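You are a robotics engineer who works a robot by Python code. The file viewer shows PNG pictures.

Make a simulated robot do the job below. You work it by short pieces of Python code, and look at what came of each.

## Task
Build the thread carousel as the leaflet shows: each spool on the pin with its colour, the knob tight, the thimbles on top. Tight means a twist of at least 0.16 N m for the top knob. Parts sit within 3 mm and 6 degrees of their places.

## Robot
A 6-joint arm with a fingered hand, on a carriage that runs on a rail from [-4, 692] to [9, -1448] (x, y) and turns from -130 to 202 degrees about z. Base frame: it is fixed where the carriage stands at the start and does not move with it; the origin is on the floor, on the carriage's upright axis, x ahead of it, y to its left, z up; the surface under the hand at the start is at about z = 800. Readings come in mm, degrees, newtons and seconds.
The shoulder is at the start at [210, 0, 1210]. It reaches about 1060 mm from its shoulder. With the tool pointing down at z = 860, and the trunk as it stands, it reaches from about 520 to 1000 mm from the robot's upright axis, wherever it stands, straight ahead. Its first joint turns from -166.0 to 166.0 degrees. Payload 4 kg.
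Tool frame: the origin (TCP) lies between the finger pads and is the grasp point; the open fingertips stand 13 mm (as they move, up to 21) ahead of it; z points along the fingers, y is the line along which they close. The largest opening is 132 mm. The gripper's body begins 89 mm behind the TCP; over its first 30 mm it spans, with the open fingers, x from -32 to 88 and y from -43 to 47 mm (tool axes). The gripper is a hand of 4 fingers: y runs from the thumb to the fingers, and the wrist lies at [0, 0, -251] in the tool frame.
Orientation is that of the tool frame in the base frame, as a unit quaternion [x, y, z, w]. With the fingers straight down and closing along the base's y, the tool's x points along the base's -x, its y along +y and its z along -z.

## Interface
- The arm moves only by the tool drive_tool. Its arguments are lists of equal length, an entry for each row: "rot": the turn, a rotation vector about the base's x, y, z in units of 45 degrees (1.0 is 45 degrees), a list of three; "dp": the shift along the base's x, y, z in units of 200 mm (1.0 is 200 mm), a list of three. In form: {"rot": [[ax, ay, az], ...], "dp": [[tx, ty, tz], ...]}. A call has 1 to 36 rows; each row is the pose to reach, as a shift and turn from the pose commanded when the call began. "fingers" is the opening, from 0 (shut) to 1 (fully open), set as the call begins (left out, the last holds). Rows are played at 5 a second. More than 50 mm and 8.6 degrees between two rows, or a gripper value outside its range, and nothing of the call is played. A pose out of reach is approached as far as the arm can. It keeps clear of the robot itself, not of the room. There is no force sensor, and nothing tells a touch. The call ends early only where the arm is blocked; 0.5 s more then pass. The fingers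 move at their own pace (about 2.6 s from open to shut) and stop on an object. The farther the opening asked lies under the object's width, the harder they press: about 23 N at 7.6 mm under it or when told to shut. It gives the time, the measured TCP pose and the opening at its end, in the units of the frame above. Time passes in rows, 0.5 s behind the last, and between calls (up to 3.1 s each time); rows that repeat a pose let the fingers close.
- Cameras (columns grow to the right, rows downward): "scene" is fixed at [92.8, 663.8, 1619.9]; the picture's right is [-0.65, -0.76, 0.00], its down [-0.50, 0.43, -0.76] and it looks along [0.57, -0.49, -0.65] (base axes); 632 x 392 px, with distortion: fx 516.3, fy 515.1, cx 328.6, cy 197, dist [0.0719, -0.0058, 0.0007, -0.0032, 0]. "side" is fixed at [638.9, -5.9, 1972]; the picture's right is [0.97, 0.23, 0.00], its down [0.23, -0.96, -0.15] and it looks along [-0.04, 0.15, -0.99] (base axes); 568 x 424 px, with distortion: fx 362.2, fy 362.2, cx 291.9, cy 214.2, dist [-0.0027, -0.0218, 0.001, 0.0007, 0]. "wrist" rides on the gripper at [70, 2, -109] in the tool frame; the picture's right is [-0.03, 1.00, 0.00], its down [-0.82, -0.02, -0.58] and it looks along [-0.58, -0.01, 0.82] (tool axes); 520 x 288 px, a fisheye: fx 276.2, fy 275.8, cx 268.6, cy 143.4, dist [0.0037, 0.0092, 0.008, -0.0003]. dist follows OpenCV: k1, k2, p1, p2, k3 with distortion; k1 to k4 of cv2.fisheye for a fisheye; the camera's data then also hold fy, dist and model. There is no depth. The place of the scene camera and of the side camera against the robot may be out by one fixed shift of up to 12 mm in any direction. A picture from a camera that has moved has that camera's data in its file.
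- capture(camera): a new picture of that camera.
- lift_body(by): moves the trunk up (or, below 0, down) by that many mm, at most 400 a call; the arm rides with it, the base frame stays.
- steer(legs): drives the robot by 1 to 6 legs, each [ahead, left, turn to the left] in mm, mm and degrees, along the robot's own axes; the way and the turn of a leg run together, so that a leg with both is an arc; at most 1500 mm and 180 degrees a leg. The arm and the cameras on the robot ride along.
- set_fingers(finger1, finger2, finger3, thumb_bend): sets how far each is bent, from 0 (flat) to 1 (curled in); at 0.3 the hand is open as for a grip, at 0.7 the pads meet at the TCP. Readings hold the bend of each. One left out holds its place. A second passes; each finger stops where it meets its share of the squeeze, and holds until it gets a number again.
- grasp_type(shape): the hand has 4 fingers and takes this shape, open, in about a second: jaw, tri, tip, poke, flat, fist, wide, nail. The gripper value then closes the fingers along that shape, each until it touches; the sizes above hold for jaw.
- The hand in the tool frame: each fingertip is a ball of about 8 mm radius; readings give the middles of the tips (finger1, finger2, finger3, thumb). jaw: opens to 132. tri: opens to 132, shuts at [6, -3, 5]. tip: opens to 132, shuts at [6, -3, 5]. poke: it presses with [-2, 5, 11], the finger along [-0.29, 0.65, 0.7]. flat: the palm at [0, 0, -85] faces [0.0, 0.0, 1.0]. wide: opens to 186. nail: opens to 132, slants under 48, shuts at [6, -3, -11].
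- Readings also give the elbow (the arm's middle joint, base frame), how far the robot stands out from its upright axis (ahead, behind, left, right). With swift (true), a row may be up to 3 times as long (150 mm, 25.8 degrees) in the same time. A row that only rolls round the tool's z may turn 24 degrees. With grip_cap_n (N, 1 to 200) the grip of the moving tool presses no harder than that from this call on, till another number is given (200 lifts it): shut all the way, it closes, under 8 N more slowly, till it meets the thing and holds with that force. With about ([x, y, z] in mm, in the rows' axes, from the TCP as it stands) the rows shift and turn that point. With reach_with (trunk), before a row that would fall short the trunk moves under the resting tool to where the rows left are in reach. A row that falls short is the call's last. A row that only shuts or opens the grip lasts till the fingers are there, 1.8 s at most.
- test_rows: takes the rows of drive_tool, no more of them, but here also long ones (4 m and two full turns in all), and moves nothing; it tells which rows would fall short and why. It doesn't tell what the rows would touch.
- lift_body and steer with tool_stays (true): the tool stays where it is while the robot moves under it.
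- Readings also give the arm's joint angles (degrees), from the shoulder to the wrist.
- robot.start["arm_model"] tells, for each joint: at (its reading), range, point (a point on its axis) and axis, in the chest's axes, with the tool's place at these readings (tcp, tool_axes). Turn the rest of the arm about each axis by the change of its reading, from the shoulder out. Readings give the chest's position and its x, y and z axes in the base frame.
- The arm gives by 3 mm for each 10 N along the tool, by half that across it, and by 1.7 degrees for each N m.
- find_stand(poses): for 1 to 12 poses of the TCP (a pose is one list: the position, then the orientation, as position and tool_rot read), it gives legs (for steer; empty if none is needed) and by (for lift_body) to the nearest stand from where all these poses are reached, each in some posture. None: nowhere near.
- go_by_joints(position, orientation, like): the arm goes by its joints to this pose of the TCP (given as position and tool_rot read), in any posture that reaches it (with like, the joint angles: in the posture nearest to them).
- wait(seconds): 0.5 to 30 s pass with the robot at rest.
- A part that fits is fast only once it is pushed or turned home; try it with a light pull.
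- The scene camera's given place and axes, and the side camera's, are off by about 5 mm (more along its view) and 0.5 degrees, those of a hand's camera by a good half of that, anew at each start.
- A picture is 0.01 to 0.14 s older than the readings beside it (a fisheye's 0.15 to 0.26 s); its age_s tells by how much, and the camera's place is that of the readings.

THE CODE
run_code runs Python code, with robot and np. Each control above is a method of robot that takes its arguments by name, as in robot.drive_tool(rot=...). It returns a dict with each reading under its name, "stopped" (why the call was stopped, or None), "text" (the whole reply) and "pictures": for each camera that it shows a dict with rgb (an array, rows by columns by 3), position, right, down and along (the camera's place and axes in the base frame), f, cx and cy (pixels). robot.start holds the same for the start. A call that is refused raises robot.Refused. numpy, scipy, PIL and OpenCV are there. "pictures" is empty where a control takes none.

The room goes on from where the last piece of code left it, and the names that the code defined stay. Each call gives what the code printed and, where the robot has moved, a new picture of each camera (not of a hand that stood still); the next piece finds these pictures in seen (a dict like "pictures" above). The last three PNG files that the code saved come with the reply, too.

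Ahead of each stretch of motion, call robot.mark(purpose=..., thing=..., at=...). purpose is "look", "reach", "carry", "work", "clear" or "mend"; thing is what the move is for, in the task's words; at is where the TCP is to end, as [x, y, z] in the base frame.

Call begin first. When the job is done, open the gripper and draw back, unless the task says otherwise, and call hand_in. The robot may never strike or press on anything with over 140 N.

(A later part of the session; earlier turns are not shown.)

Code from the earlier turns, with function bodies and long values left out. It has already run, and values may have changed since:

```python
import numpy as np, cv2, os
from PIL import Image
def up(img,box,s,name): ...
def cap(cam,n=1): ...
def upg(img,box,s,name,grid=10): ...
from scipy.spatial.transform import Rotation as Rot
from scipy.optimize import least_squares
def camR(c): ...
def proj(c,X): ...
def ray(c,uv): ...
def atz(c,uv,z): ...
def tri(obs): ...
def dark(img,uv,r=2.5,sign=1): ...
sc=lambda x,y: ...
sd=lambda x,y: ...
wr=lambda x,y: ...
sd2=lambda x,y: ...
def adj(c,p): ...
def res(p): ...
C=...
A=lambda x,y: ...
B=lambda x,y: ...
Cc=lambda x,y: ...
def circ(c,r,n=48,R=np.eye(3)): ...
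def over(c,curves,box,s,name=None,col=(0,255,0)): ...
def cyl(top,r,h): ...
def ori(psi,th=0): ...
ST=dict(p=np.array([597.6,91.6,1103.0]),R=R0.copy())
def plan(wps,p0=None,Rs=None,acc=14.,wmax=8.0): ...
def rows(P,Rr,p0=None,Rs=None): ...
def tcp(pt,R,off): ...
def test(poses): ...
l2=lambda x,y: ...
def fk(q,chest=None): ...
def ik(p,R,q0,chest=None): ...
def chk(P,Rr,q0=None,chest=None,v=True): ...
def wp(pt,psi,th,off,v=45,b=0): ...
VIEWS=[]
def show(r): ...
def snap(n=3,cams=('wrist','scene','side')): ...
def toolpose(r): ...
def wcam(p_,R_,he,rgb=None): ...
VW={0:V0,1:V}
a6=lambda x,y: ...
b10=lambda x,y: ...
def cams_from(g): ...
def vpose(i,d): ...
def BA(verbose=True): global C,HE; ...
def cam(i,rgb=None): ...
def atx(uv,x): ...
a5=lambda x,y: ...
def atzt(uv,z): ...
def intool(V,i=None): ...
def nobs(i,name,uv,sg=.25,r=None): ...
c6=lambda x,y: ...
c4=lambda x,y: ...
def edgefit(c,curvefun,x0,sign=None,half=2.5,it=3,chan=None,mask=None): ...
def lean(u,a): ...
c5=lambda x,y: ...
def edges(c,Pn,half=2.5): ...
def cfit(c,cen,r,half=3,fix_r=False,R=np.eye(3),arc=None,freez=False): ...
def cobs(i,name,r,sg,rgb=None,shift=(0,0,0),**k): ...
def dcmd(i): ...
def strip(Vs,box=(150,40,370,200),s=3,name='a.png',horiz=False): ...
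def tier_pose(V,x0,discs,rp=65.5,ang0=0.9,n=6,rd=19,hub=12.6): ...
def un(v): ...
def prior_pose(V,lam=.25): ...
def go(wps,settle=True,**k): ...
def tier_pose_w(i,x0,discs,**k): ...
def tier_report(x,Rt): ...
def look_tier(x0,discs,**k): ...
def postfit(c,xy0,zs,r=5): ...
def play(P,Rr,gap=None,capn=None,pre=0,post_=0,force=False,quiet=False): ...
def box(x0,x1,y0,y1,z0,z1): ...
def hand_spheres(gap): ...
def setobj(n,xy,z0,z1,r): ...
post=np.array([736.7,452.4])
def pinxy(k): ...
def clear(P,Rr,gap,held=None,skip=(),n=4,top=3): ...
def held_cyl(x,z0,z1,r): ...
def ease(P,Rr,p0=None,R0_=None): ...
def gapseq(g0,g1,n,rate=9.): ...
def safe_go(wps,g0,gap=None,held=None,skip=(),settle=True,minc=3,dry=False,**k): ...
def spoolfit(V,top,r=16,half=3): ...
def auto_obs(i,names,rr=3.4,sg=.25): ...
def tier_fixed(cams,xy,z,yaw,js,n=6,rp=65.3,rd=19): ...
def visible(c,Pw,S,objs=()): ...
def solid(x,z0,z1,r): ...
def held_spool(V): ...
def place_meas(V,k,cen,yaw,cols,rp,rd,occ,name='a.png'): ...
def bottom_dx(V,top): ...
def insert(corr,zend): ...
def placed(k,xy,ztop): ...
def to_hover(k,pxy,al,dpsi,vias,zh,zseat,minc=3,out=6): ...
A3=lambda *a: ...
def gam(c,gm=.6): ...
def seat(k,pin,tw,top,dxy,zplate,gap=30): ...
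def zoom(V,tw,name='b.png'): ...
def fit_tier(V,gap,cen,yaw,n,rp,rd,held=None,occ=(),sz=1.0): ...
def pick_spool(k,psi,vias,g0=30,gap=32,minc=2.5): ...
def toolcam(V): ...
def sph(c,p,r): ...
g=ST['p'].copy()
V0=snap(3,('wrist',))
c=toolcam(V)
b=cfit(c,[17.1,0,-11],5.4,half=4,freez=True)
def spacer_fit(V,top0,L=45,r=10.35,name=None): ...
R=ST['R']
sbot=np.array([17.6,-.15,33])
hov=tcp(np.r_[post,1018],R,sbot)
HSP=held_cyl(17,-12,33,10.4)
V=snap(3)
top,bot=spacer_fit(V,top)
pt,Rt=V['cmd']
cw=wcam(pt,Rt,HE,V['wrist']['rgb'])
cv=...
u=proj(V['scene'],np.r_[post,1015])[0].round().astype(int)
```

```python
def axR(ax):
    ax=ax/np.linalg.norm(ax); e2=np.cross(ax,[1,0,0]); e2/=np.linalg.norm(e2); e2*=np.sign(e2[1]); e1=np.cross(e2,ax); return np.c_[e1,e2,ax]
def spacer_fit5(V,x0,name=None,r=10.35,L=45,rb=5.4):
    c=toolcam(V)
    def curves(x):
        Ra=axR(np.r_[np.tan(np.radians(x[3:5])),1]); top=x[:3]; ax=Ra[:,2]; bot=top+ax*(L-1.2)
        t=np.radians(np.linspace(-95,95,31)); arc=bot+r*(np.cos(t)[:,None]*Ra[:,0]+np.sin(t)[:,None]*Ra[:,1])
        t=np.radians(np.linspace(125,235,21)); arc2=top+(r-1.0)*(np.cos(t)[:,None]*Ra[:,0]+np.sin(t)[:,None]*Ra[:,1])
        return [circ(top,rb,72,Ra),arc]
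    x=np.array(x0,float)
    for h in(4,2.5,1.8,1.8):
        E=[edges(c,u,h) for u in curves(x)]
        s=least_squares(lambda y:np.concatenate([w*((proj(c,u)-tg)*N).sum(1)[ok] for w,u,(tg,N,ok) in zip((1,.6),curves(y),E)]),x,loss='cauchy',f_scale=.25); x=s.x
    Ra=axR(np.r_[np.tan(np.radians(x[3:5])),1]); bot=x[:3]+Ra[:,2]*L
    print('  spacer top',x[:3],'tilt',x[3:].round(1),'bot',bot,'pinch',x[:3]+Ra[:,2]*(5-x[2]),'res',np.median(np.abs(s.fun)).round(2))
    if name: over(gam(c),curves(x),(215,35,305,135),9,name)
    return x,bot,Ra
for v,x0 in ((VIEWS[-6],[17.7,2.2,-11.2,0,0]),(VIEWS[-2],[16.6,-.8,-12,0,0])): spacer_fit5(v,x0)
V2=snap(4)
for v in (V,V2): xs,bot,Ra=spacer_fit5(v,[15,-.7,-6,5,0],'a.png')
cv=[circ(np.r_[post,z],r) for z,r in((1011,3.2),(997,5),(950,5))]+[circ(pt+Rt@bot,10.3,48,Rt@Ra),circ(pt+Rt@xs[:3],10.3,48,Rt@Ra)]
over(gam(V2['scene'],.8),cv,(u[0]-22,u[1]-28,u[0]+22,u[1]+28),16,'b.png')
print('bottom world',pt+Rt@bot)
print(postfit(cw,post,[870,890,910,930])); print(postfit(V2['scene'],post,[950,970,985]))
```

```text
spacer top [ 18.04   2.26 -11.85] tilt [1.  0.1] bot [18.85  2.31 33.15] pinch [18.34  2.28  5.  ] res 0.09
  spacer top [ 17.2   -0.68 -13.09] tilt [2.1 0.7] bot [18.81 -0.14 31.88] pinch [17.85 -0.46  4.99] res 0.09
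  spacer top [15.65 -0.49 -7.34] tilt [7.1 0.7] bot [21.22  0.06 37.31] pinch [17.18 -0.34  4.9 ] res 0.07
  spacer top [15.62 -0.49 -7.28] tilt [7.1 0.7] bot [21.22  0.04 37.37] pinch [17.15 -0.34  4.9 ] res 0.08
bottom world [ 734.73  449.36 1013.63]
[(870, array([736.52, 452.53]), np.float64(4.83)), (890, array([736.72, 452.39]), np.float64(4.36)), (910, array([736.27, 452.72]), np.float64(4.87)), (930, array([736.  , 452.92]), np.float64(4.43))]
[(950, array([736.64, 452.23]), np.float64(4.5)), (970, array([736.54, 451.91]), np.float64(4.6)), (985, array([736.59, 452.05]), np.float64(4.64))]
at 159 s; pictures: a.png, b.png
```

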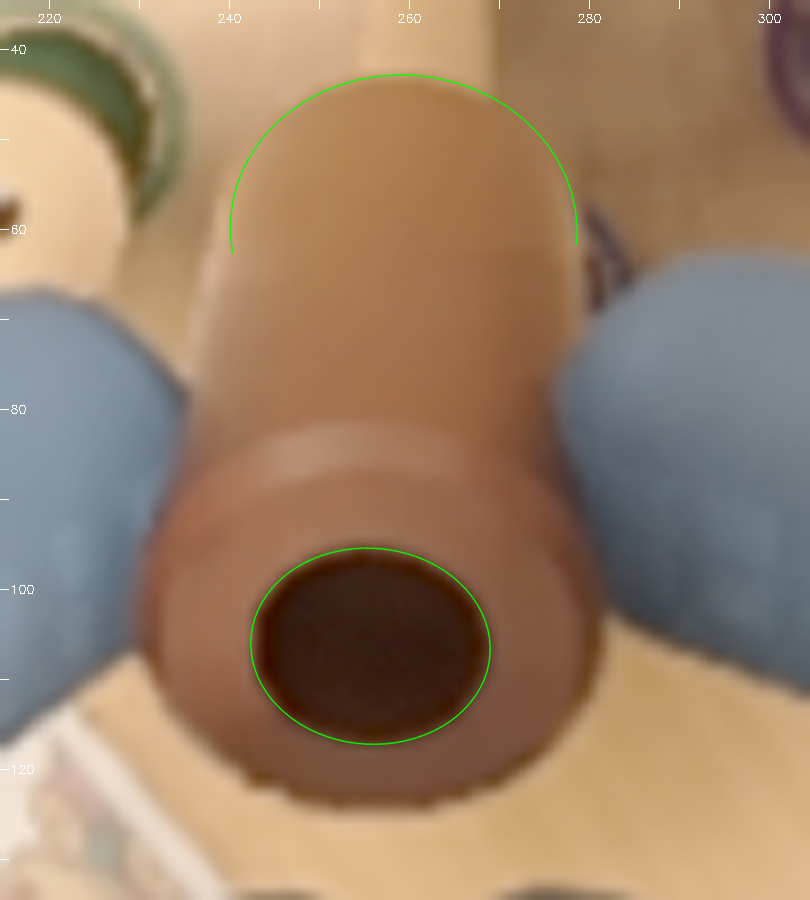

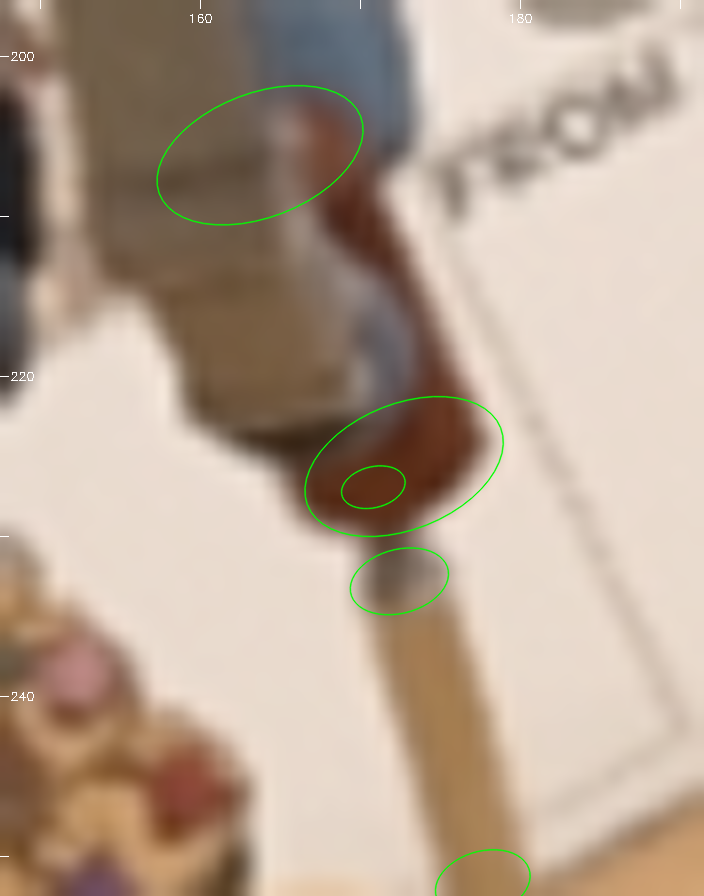

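```python
R=ST['R']; p0=ST['p'].copy()
def T(dx,dy,dz): return p0+R@[dx,dy,0]+[0,0,dz]
P=[T(-2.0,.3,.5),T(-2.2,.3,-1.5),T(-2.2,.3,-5.5),T(-1.6,.4,-9.5),T(0,.5,-13.5),T(.9,.6,-17.5),T(1.1,.6,-23),T(1.1,.6,-31),T(1.1,.6,-38)]
play(P,[R]*len(P))
V=snap(3); xs,bot,Ra=spacer_fit5(V,[16.5,-.5,-6,2,0],'a.png')
pt,Rt=V['cmd']
cv=[circ(np.r_[post,z],r) for z,r in((950,5),)]+[circ(pt+Rt@bot,10.3,48,Rt@Ra)]
u=proj(V['scene'],np.r_[post,990])[0].round().astype(int)
over(gam(V['scene'],.8),cv,(u[0]-22,u[1]-28,u[0]+22,u[1]+28),16,'b.png')
```

```text
n 9 ok min [ -41.   52.   65.    0.   59. -109.] max [ -41.   54.   67.    0.   63. -109.] step [0. 1. 1. 0. 1. 0.] end [ -41.   54.   67.    0.   59. -109.]
t 161.0 stop None pos [744.2, 465.6, 1012.9] cmd [ 744.3  467.1 1013. ] rot [-0.5, 0.866, 0.0, 0.002] gap 11.5 q [-41.2, 54.2, 0.0, 67.2, -0.1, 58.5, -108.7] chest [211.0, -0.5, 1211.2]
  tips [[17.6, 15.5, 5.3], [-18.0, 5.6, 4.1], [-18.3, -4.7, 4.2], [17.6, -15.7, 4.8]] bend [0.66, 0.71, 0.71, 0.64]
  spacer top [16.08 -0.47 -6.94] tilt [3.1 0.3] bot [18.53 -0.22 37.99] pinch [16.73 -0.4   4.98] res 0.17
at 161 s; pictures: scene, wrist, side, a.png, b.png
```

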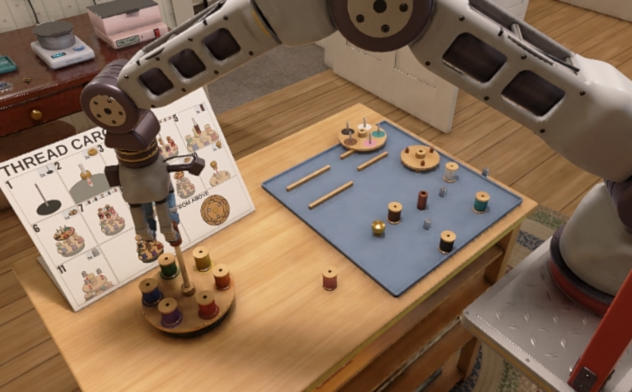

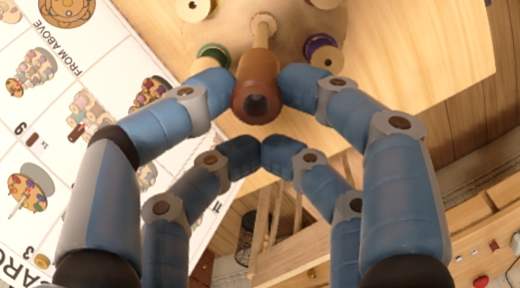

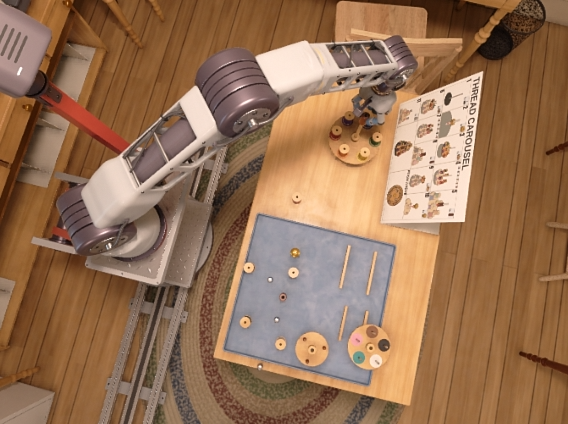

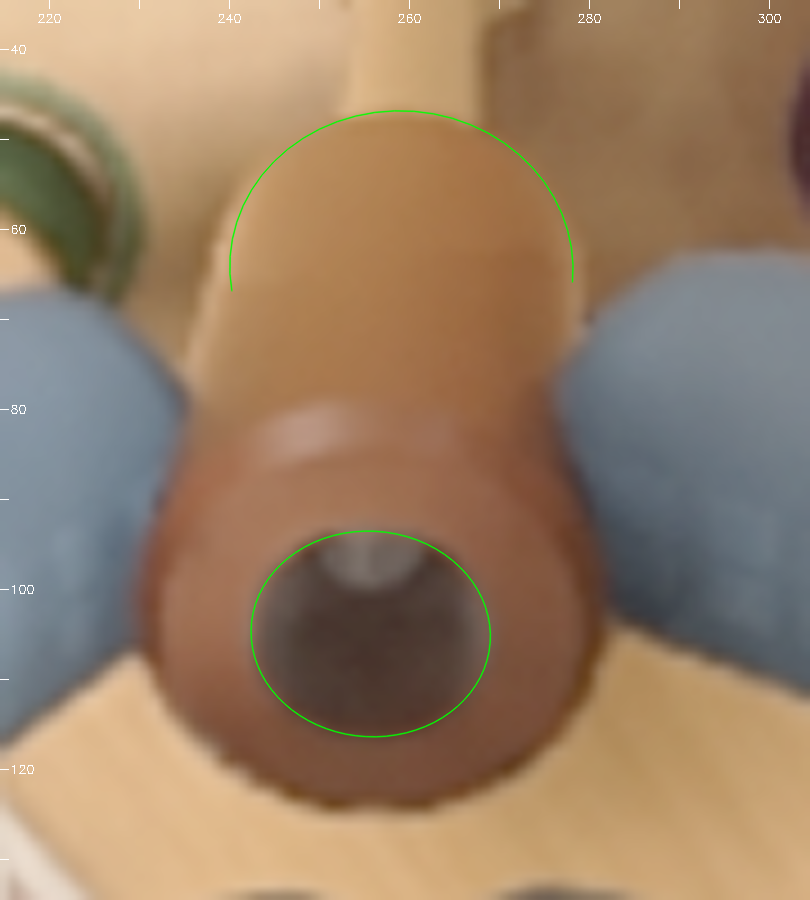

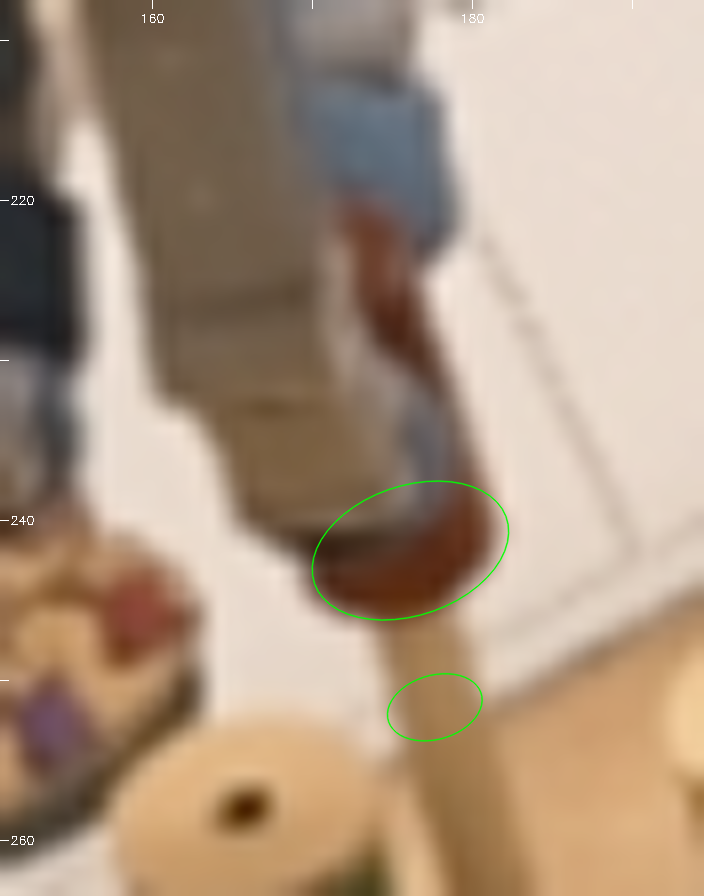

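```python
R=ST['R']; p1=np.r_[ST['p'][:2]+(R@[.4,0,0])[:2],932]
go([(p1,R,22,0)],settle=False)
V=snap(2,('wrist',)); strip([V],box=(130,0,390,200),s=3,name='b.png')
robot.mark(purpose='clear',thing='spacer',at=[round(p1[0]),round(p1[1]),1040])
play([p1],[R],gap=34,capn=200,quiet=True)
V=snap(3); 
cv=[circ(np.r_[post,z],10.3) for z in(856.7,901.7)]
u=proj(V['scene'],np.r_[post,890])[0].round().astype(int)
over(gam(V['scene'],.8),cv,(u[0]-35,u[1]-35,u[0]+35,u[1]+35),11,'c.png')
cw=wcam(*V['cmd'],HE,V['wrist']['rgb']); over(gam(cw),cv,(190,0,330,140),6,'a.png')
```

```text
n 5 ok min [ -41.   55.   67.    0.   52. -109.] max [ -41.   60.   68.    0.   58. -109.] step [0. 2. 0. 0. 2. 0.] end [ -41.   60.   68.    0.   52. -109.]
t 162.4 stop None pos [744.8, 467.2, 932.4] cmd [744.1 466.7 932. ] rot [-0.5, 0.866, -0.001, 0.001] gap 11.5 q [-41.1, 60.6, 0.0, 67.5, -0.1, 51.9, -108.8] chest [210.8, -0.7, 1211.3]
  tips [[17.6, 15.5, 5.3], [-18.0, 5.6, 4.1], [-18.3, -4.7, 4.2], [17.6, -15.7, 4.8]] bend [0.66, 0.71, 0.71, 0.64]
t 163.9 stop None pos [745.7, 466.4, 932.2] cmd [744.1 466.7 932. ] rot [-0.5, 0.866, -0.001, 0.002] gap 34.4 q [-41.1, 60.6, 0.0, 67.4, -0.1, 51.8, -108.8] chest [210.9, -0.6, 1211.2]
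  tips [[17.1, 24.9, 4.2], [-18.3, 25.3, 5.5], [-17.8, -25.3, 4.5], [17.8, -24.5, 4.9]] bend [0.6, 0.6, 0.6, 0.59]
at 164 s; pictures: scene, wrist, side, b.png, c.png, a.png
```

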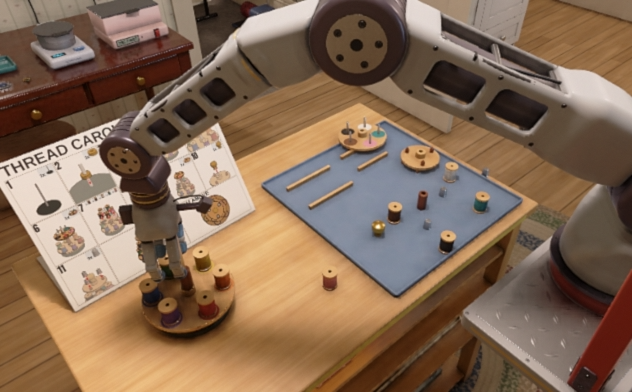

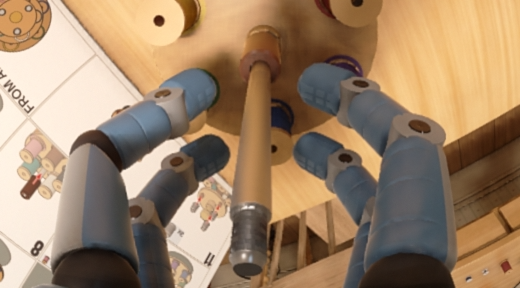

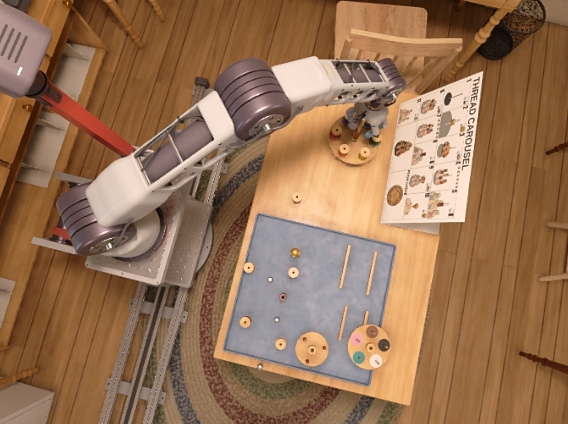

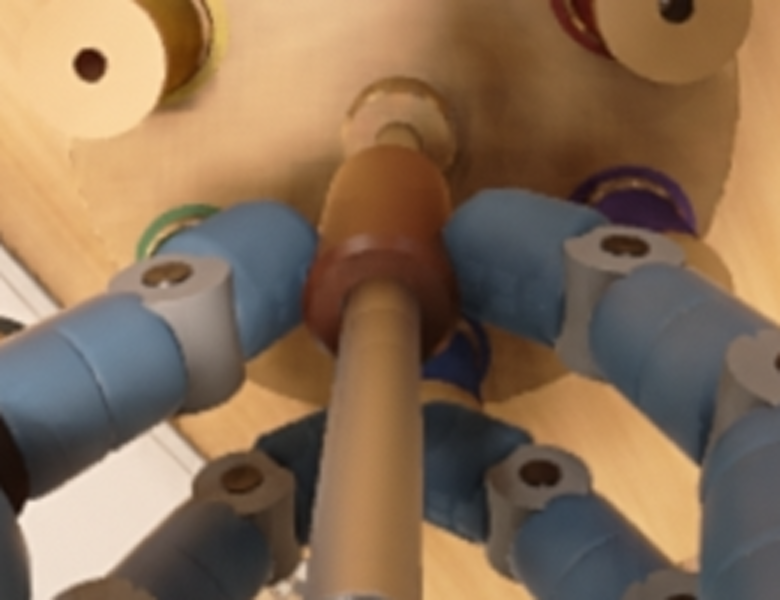

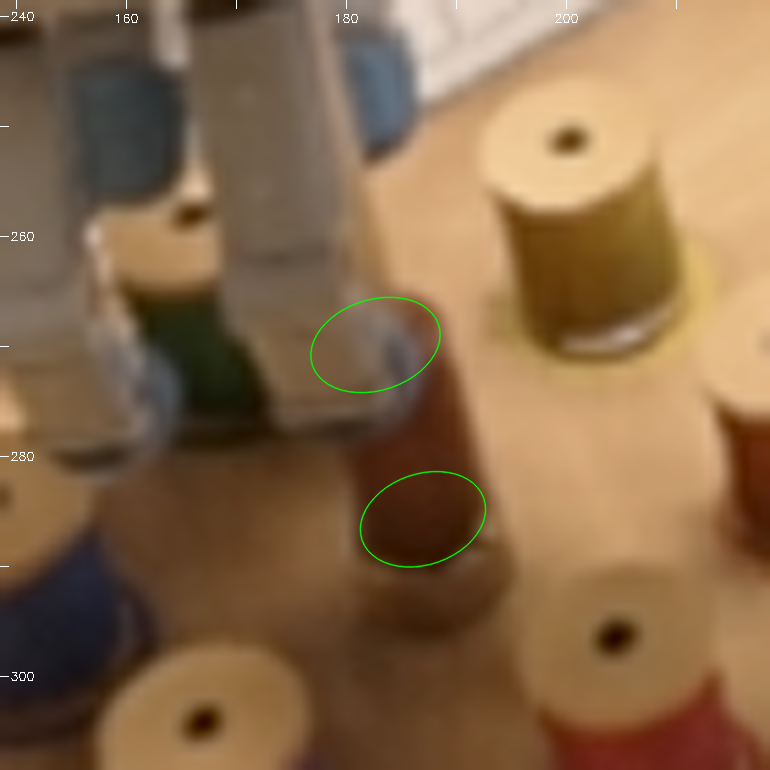

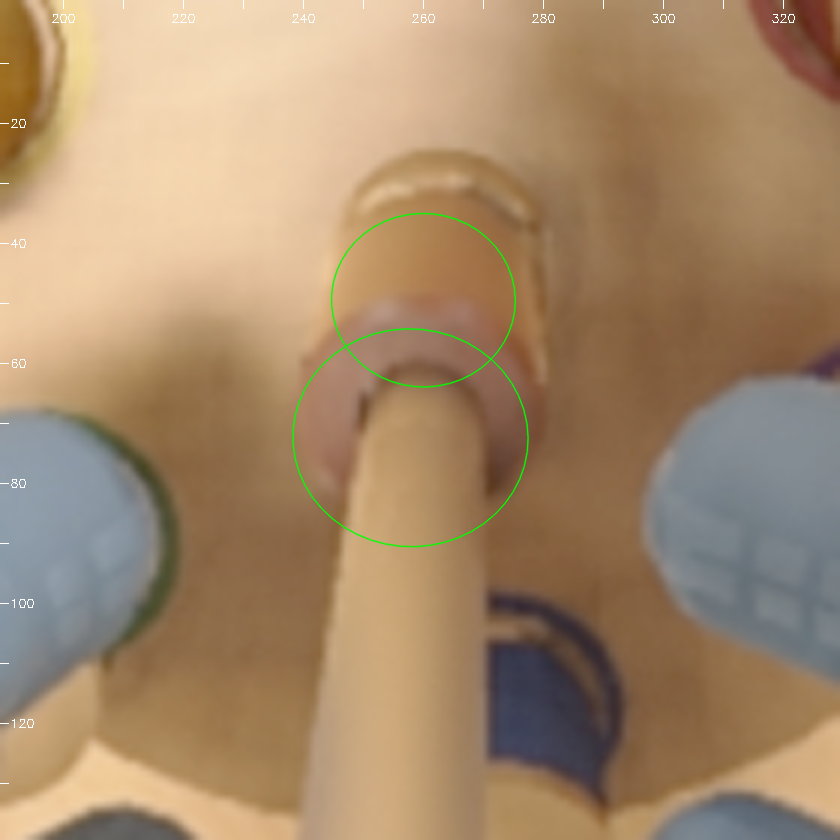

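```python
setobj('spA',post,856.7,901.7,10.4); Vsp=V
upg(gam(V['wrist'],.7)['rgb'],(205,170,295,288),7,'a.png')
Vs_=dict(C['scene'],rgb=cap('scene',4)['rgb']); Vd_=dict(C['side'],rgb=cap('side',4)['rgb'])
u=proj(Vs_,[921,-178,825])[0].round().astype(int); upg(gam(Vs_,.8)['rgb'],(u[0]-45,u[1]-35,u[0]+45,u[1]+35),12,'b.png')
u=proj(Vd_,[921,-178,825])[0].round().astype(int); upg(Vd_['rgb'],(u[0]-45,u[1]-45,u[0]+35,u[1]+40),11,'c.png')
print(postfit(Vs_,post,[875],r=10.3))
```

```text
[(875, array([736.4 , 451.46]), np.float64(10.39))]
at 164 s; pictures: a.png, b.png, c.png
```

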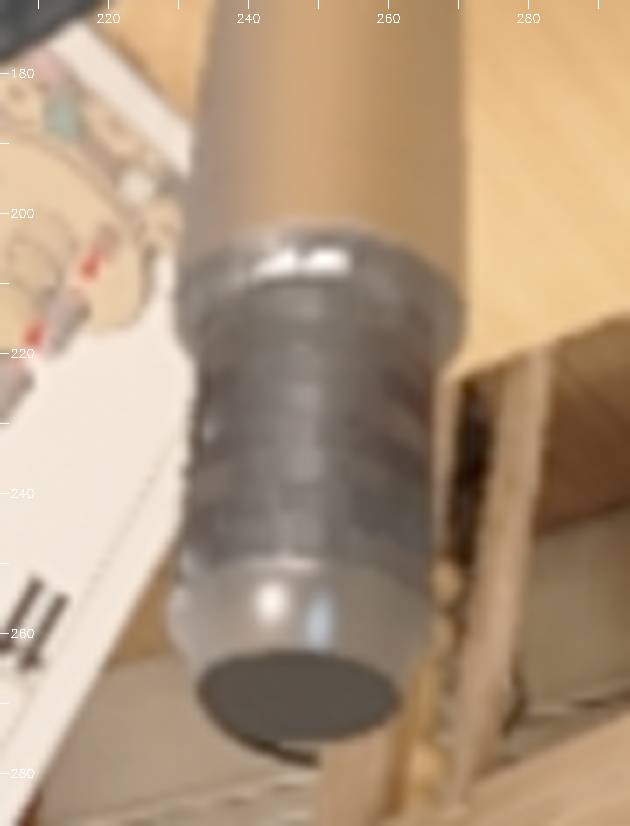

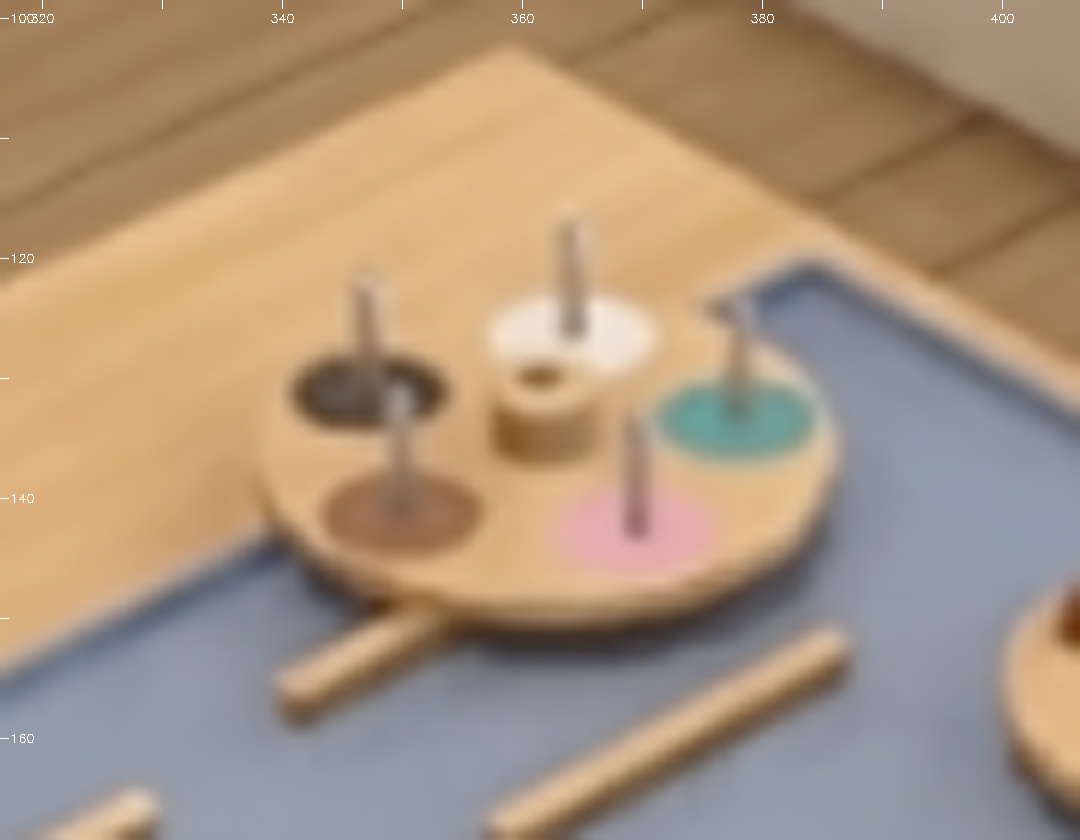

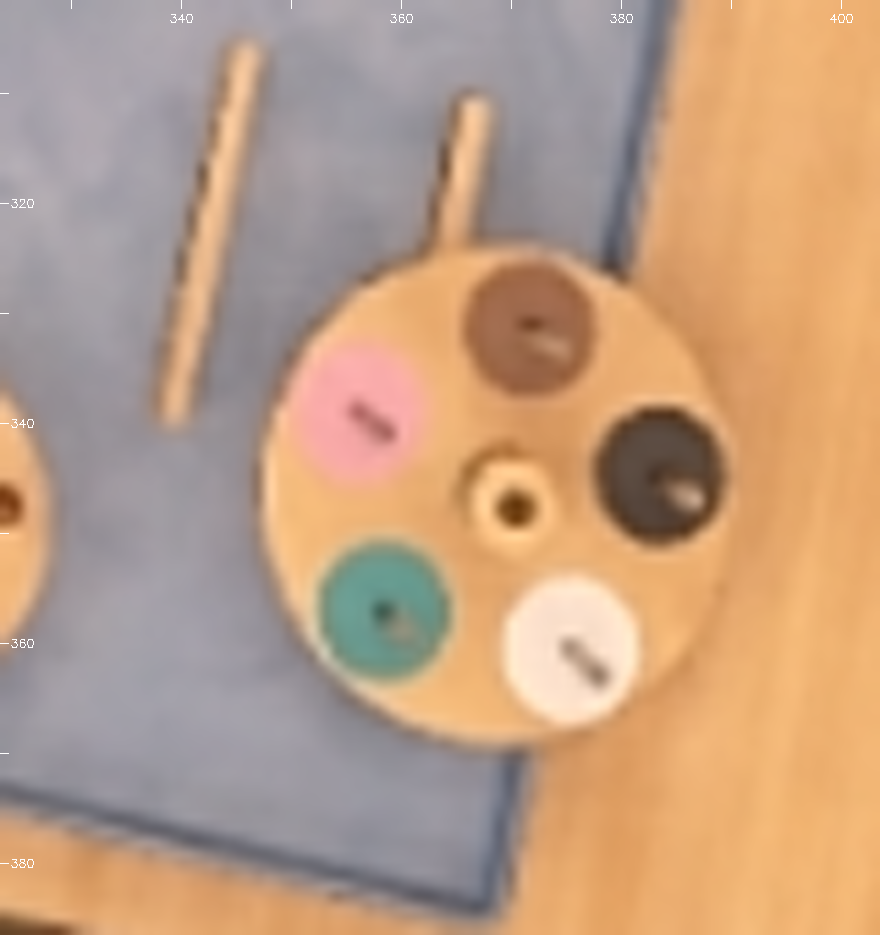

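```python
cols2=['black','brown','pink','teal','white']
def tierR(x): return Rot.from_rotvec(np.radians([x[3],x[4],0])).as_matrix()@Rot.from_euler('z',x[5],degrees=True).as_matrix()
def t2curves(x,rp,rd,n=5):
    Rr=tierR(x); return [circ(x[:3]+Rr@[rp*np.cos(2*np.pi*j/n),rp*np.sin(2*np.pi*j/n),0],rd,60,Rr) for j in range(n)]
x=np.array([921,-178,823,0,2,-8,45,19.])
for h in(3,2,1.8):
    E=[[edges(c,cu,h) for cu in t2curves(x,x[6],x[7])] for c in (Vs_,Vd_)]
    s=least_squares(lambda y:np.concatenate([((proj(c,cu)-tg)*N).sum(1)[ok] for c,e in zip((Vs_,Vd_),E) for cu,(tg,N,ok) in zip(t2curves(y,y[6],y[7]),e)]),x,loss='cauchy',f_scale=.15); x=s.x
print(x,np.median(np.abs(s.fun))); xT2=x.copy()
Rr=tierR(x)
print(cfit(Vd_,x[:3],67,R=Rr),cfit(Vs_,x[:3],67,R=Rr))
cv=t2curves(x,x[6],x[7])+[circ(x[:3],67,96,Rr),circ(x[:3]-Rr[:,2]*8,67,96,Rr),circ(x[:3]+Rr[:,2]*16,12.6,48,Rr),circ(x[:3]+Rr[:,2]*16,5.4,48,Rr)]
u=proj(Vs_,[921,-178,825])[0].round().astype(int); over(gam(Vs_,.8),cv,(u[0]-35,u[1]-30,u[0]+35,u[1]+30),14,'b.png')
u=proj(Vd_,[921,-178,825])[0].round().astype(int); over(Vd_,cv,(u[0]-35,u[1]-35,u[0]+30,u[1]+30),14,'c.png')
for uv in ([366.5,310.5],[364.5,323]): print('dowel',atz(Vd_,uv,812))
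for uv in ([383.5,304],[380,324],[370.5,372],[368.3,383]): print('rim',atz(Vd_,uv,812))
for uv in ([345.7,305.5],[339.3,340]): print('dowel2',atz(Vd_,uv,812))
```

```text
[ 921.33 -176.23  821.47    0.12   -1.83   -5.39   47.34   18.89] 0.5147682844303987
(array([ 919.1 , -177.38,  821.47]), np.float64(63.93242492065681), np.float64(0.22124686373844962), np.float64(1.0)) (array([ 920.62, -176.43,  821.47]), np.float64(64.30763750771587), np.float64(0.3155861836036463), np.float64(0.9484536082474226))
dowel [893.43 -74.75 812.  ]
dowel [ 895.17 -113.02  812.  ]
rim [940.92 -42.95 812.  ]
rim [ 942.43 -104.65  812.  ]
rim [ 942.81 -249.72  812.  ]
rim [ 942.87 -282.28  812.  ]
dowel2 [827.32 -75.24 812.  ]
dowel2 [ 830.36 -180.76  812.  ]
at 164 s; pictures: b.png, c.png
```

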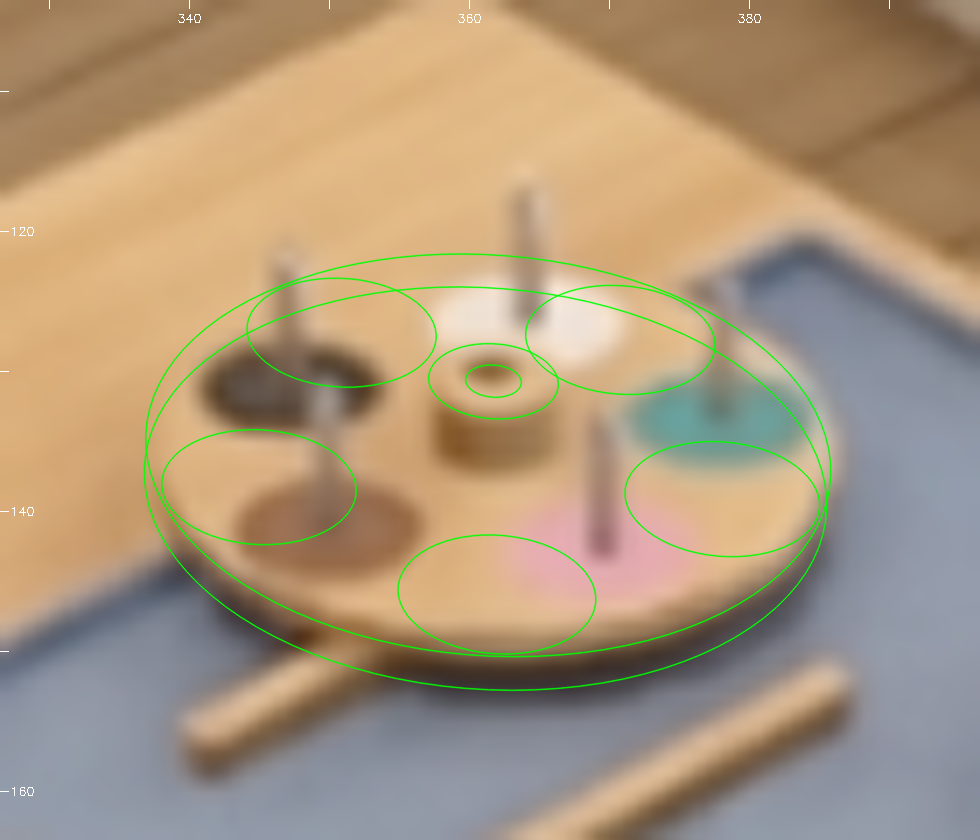

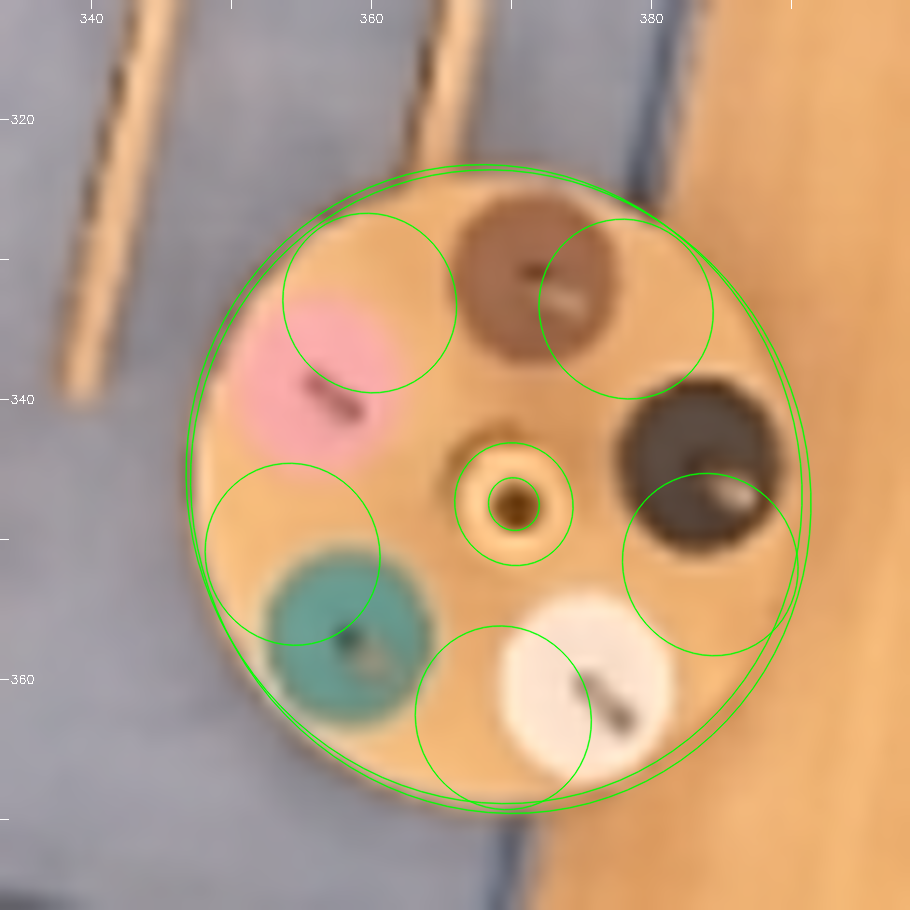

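```python
x=np.array([921,-177,823,0,0,21,45,19.])
for h in(3,2,1.8):
    E=[[edges(c,cu,h) for cu in t2curves(x,x[6],x[7])] for c in (Vs_,Vd_)]
    s=least_squares(lambda y:np.concatenate([((proj(c,cu)-tg)*N).sum(1)[ok] for c,e in zip((Vs_,Vd_),E) for cu,(tg,N,ok) in zip(t2curves(y,y[6],y[7]),e)]),x,loss='cauchy',f_scale=.15); x=s.x
print(x,np.median(np.abs(s.fun))); xT2=x.copy()
Rr=tierR(x)
print(cfit(Vd_,x[:3],65,R=Rr),cfit(Vs_,x[:3],65,R=Rr))
cv=t2curves(x,x[6],x[7])+[circ(x[:3],65.5,96,Rr),circ(x[:3]-Rr[:,2]*8,65.5,96,Rr),circ(x[:3]+Rr[:,2]*16,12.6,48,Rr),circ(x[:3]+Rr[:,2]*16,5.4,48,Rr)]
u=proj(Vs_,[921,-178,825])[0].round().astype(int); over(gam(Vs_,.8),cv,(u[0]-35,u[1]-30,u[0]+35,u[1]+30),14,'b.png')
u=proj(Vd_,[921,-178,825])[0].round().astype(int); over(Vd_,cv,(u[0]-35,u[1]-35,u[0]+30,u[1]+30),14,'c.png')
# leaflet close-up from the hover picture
im=VW[max(VW)]['wrist']['rgb']
upg(VIEWS[-4]['wrist']['rgb'][::-1,::-1].copy(),(300,0,520,288),4,'a.png',grid=0)
```

```text
[ 920.36 -176.53  823.61   -0.15    3.56   19.67   45.1    18.53] 0.13092951510975143
(array([ 919.12, -176.36,  823.61]), np.float64(65.1433075092971), np.float64(0.1834329419706493), np.float64(1.0)) (array([ 915.52, -173.46,  823.61]), np.float64(65.58280669608807), np.float64(0.31522367854043276), np.float64(0.9587628865979382))
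at 164 s; pictures: b.png, c.png, a.png
```

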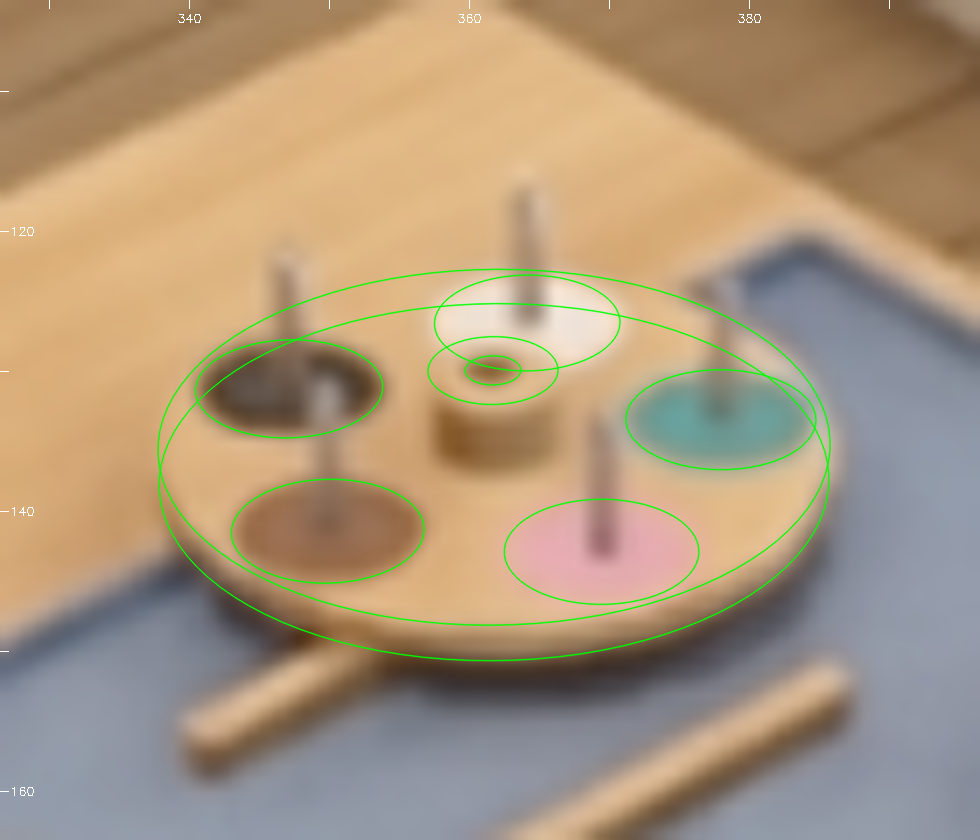

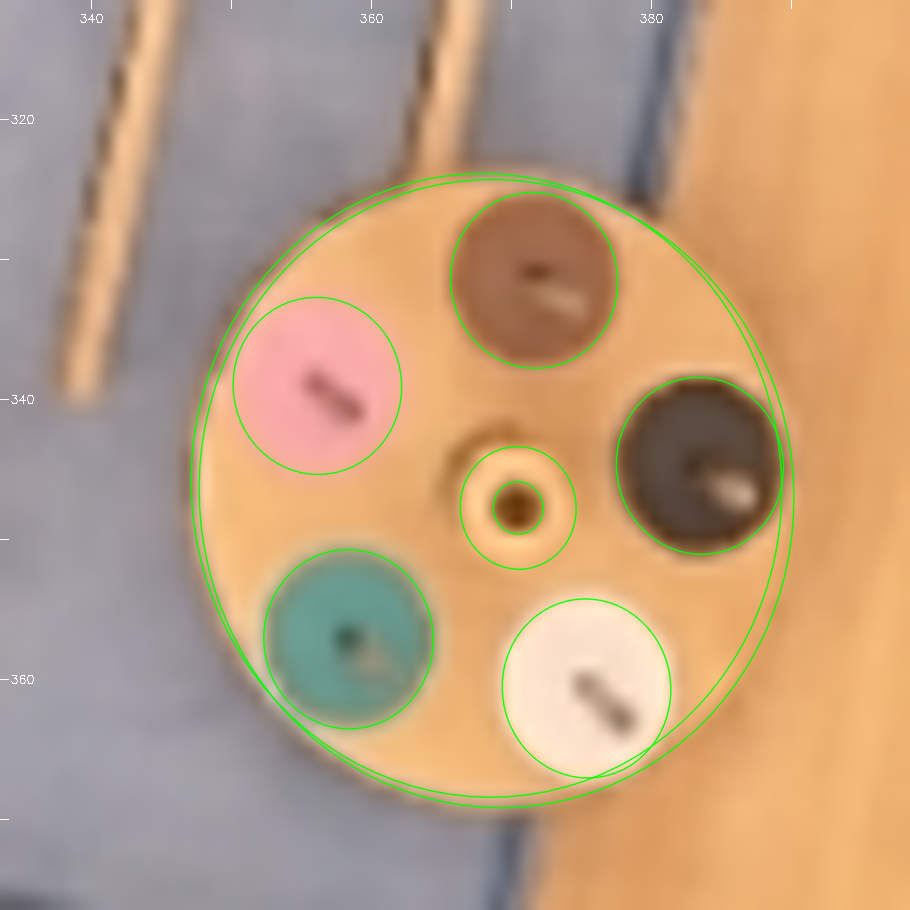

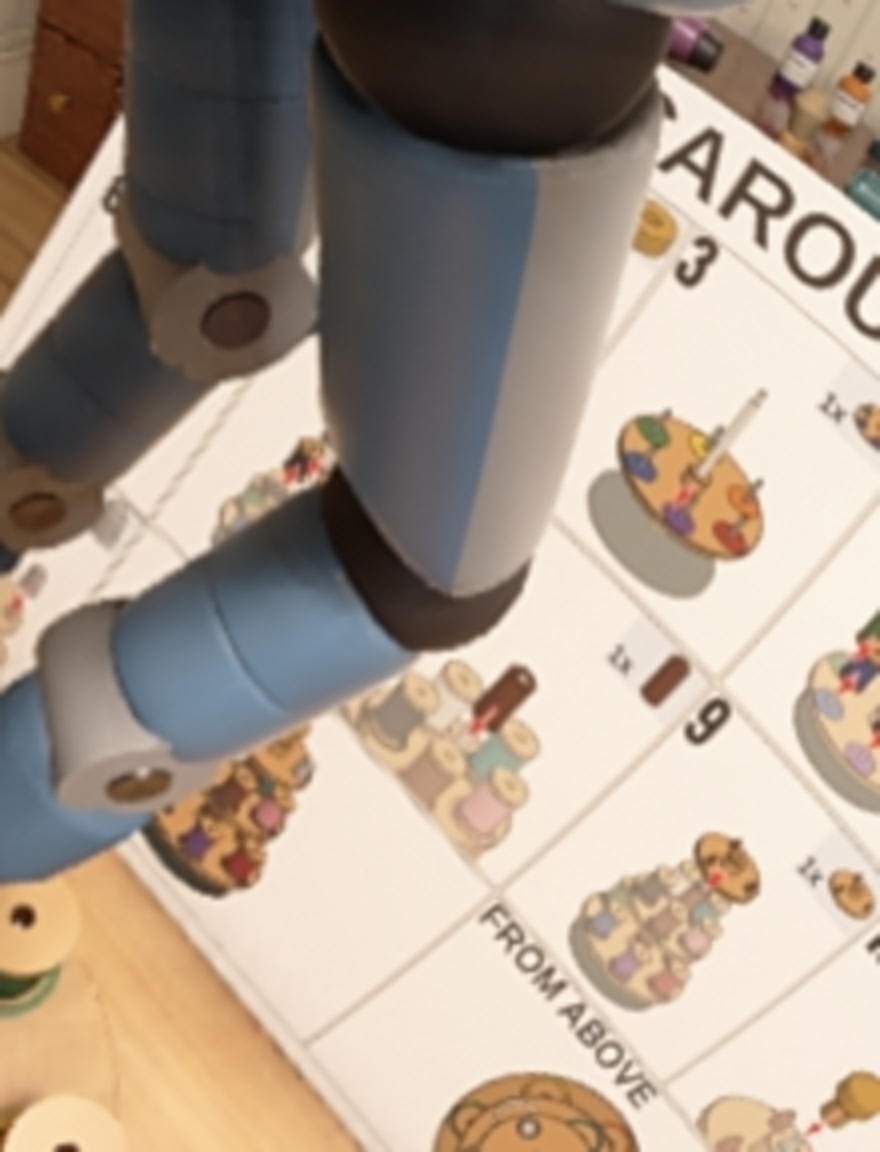

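```python
Rtl=Rot.from_rotvec(np.radians([xT2[3],xT2[4],0])).as_matrix(); Rg=Rtl@ori(-90)
g=tcp(xT2[:3],Rg,[0,0,-1.5]); hov=g+Rtl@[0,0,42]; print(g,hov)
setobj('T2',xT2[:2],812,828,66); setobj('T2p',xT2[:2],812,860,48)
robot.mark(purpose='reach',thing='middle tier',at=g.round().tolist())
R=ST['R']; p=ST['p']
wps=[(np.r_[p[:2],1062],R,40,28),([835,90,1030],ori(-25),46,150),(hov+Rtl@[0,0,60],Rg,46,50),(hov,Rg,22,0)]
safe_go(wps,34,gap=141,dry=True)
safe_go(wps,34,gap=141,minc=2)
V=snap(3); VW[max(VW)+1]=V
Image.fromarray(cv2.resize(V['wrist']['rgb'],None,fx=2.5,fy=2.5,interpolation=cv2.INTER_CUBIC)).save('a.png')
```

```text
[ 920.27 -176.53  822.11] [ 922.88 -176.43  864.03]
clear [(8.0, 'post', 0.0), (19.4, 'spA', 0.0), (21.3, 'T2p', 27.0)]
n 27 ok min [ -41.   42.   52.   -1.   50. -109.] max [ 14.  73.  88.   0.  61. -13.] step [3. 4. 6. 0. 4. 6.] end [ 14.  73.  52.  -1.  59. -13.]
clear [(8.0, 'post', 0.0), (19.4, 'spA', 0.0), (21.3, 'T2p', 27.0)]
n 27 ok min [ -41.   42.   52.   -1.   50. -109.] max [ 14.  73.  88.   0.  61. -13.] step [3. 4. 6. 0. 4. 6.] end [ 14.  73.  52.  -1.  59. -13.]
t 169.7 stop None pos [922.3, -176.3, 863.6] cmd [ 922.9 -176.4  864. ] rot [0.708, 0.706, -0.022, -0.022] gap 139.7 q [13.6, 73.0, 0.0, 51.7, -1.0, 58.8, -12.8] chest [211.0, -0.6, 1211.2]
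  tips [[18.7, 79.4, 3.6], [-17.7, 78.1, 2.8], [-18.2, -77.9, 3.5], [18.6, -78.0, 3.7]] bend [0.26, 0.26, 0.26, 0.23]
at 170 s; pictures: scene, wrist, side, a.png
```

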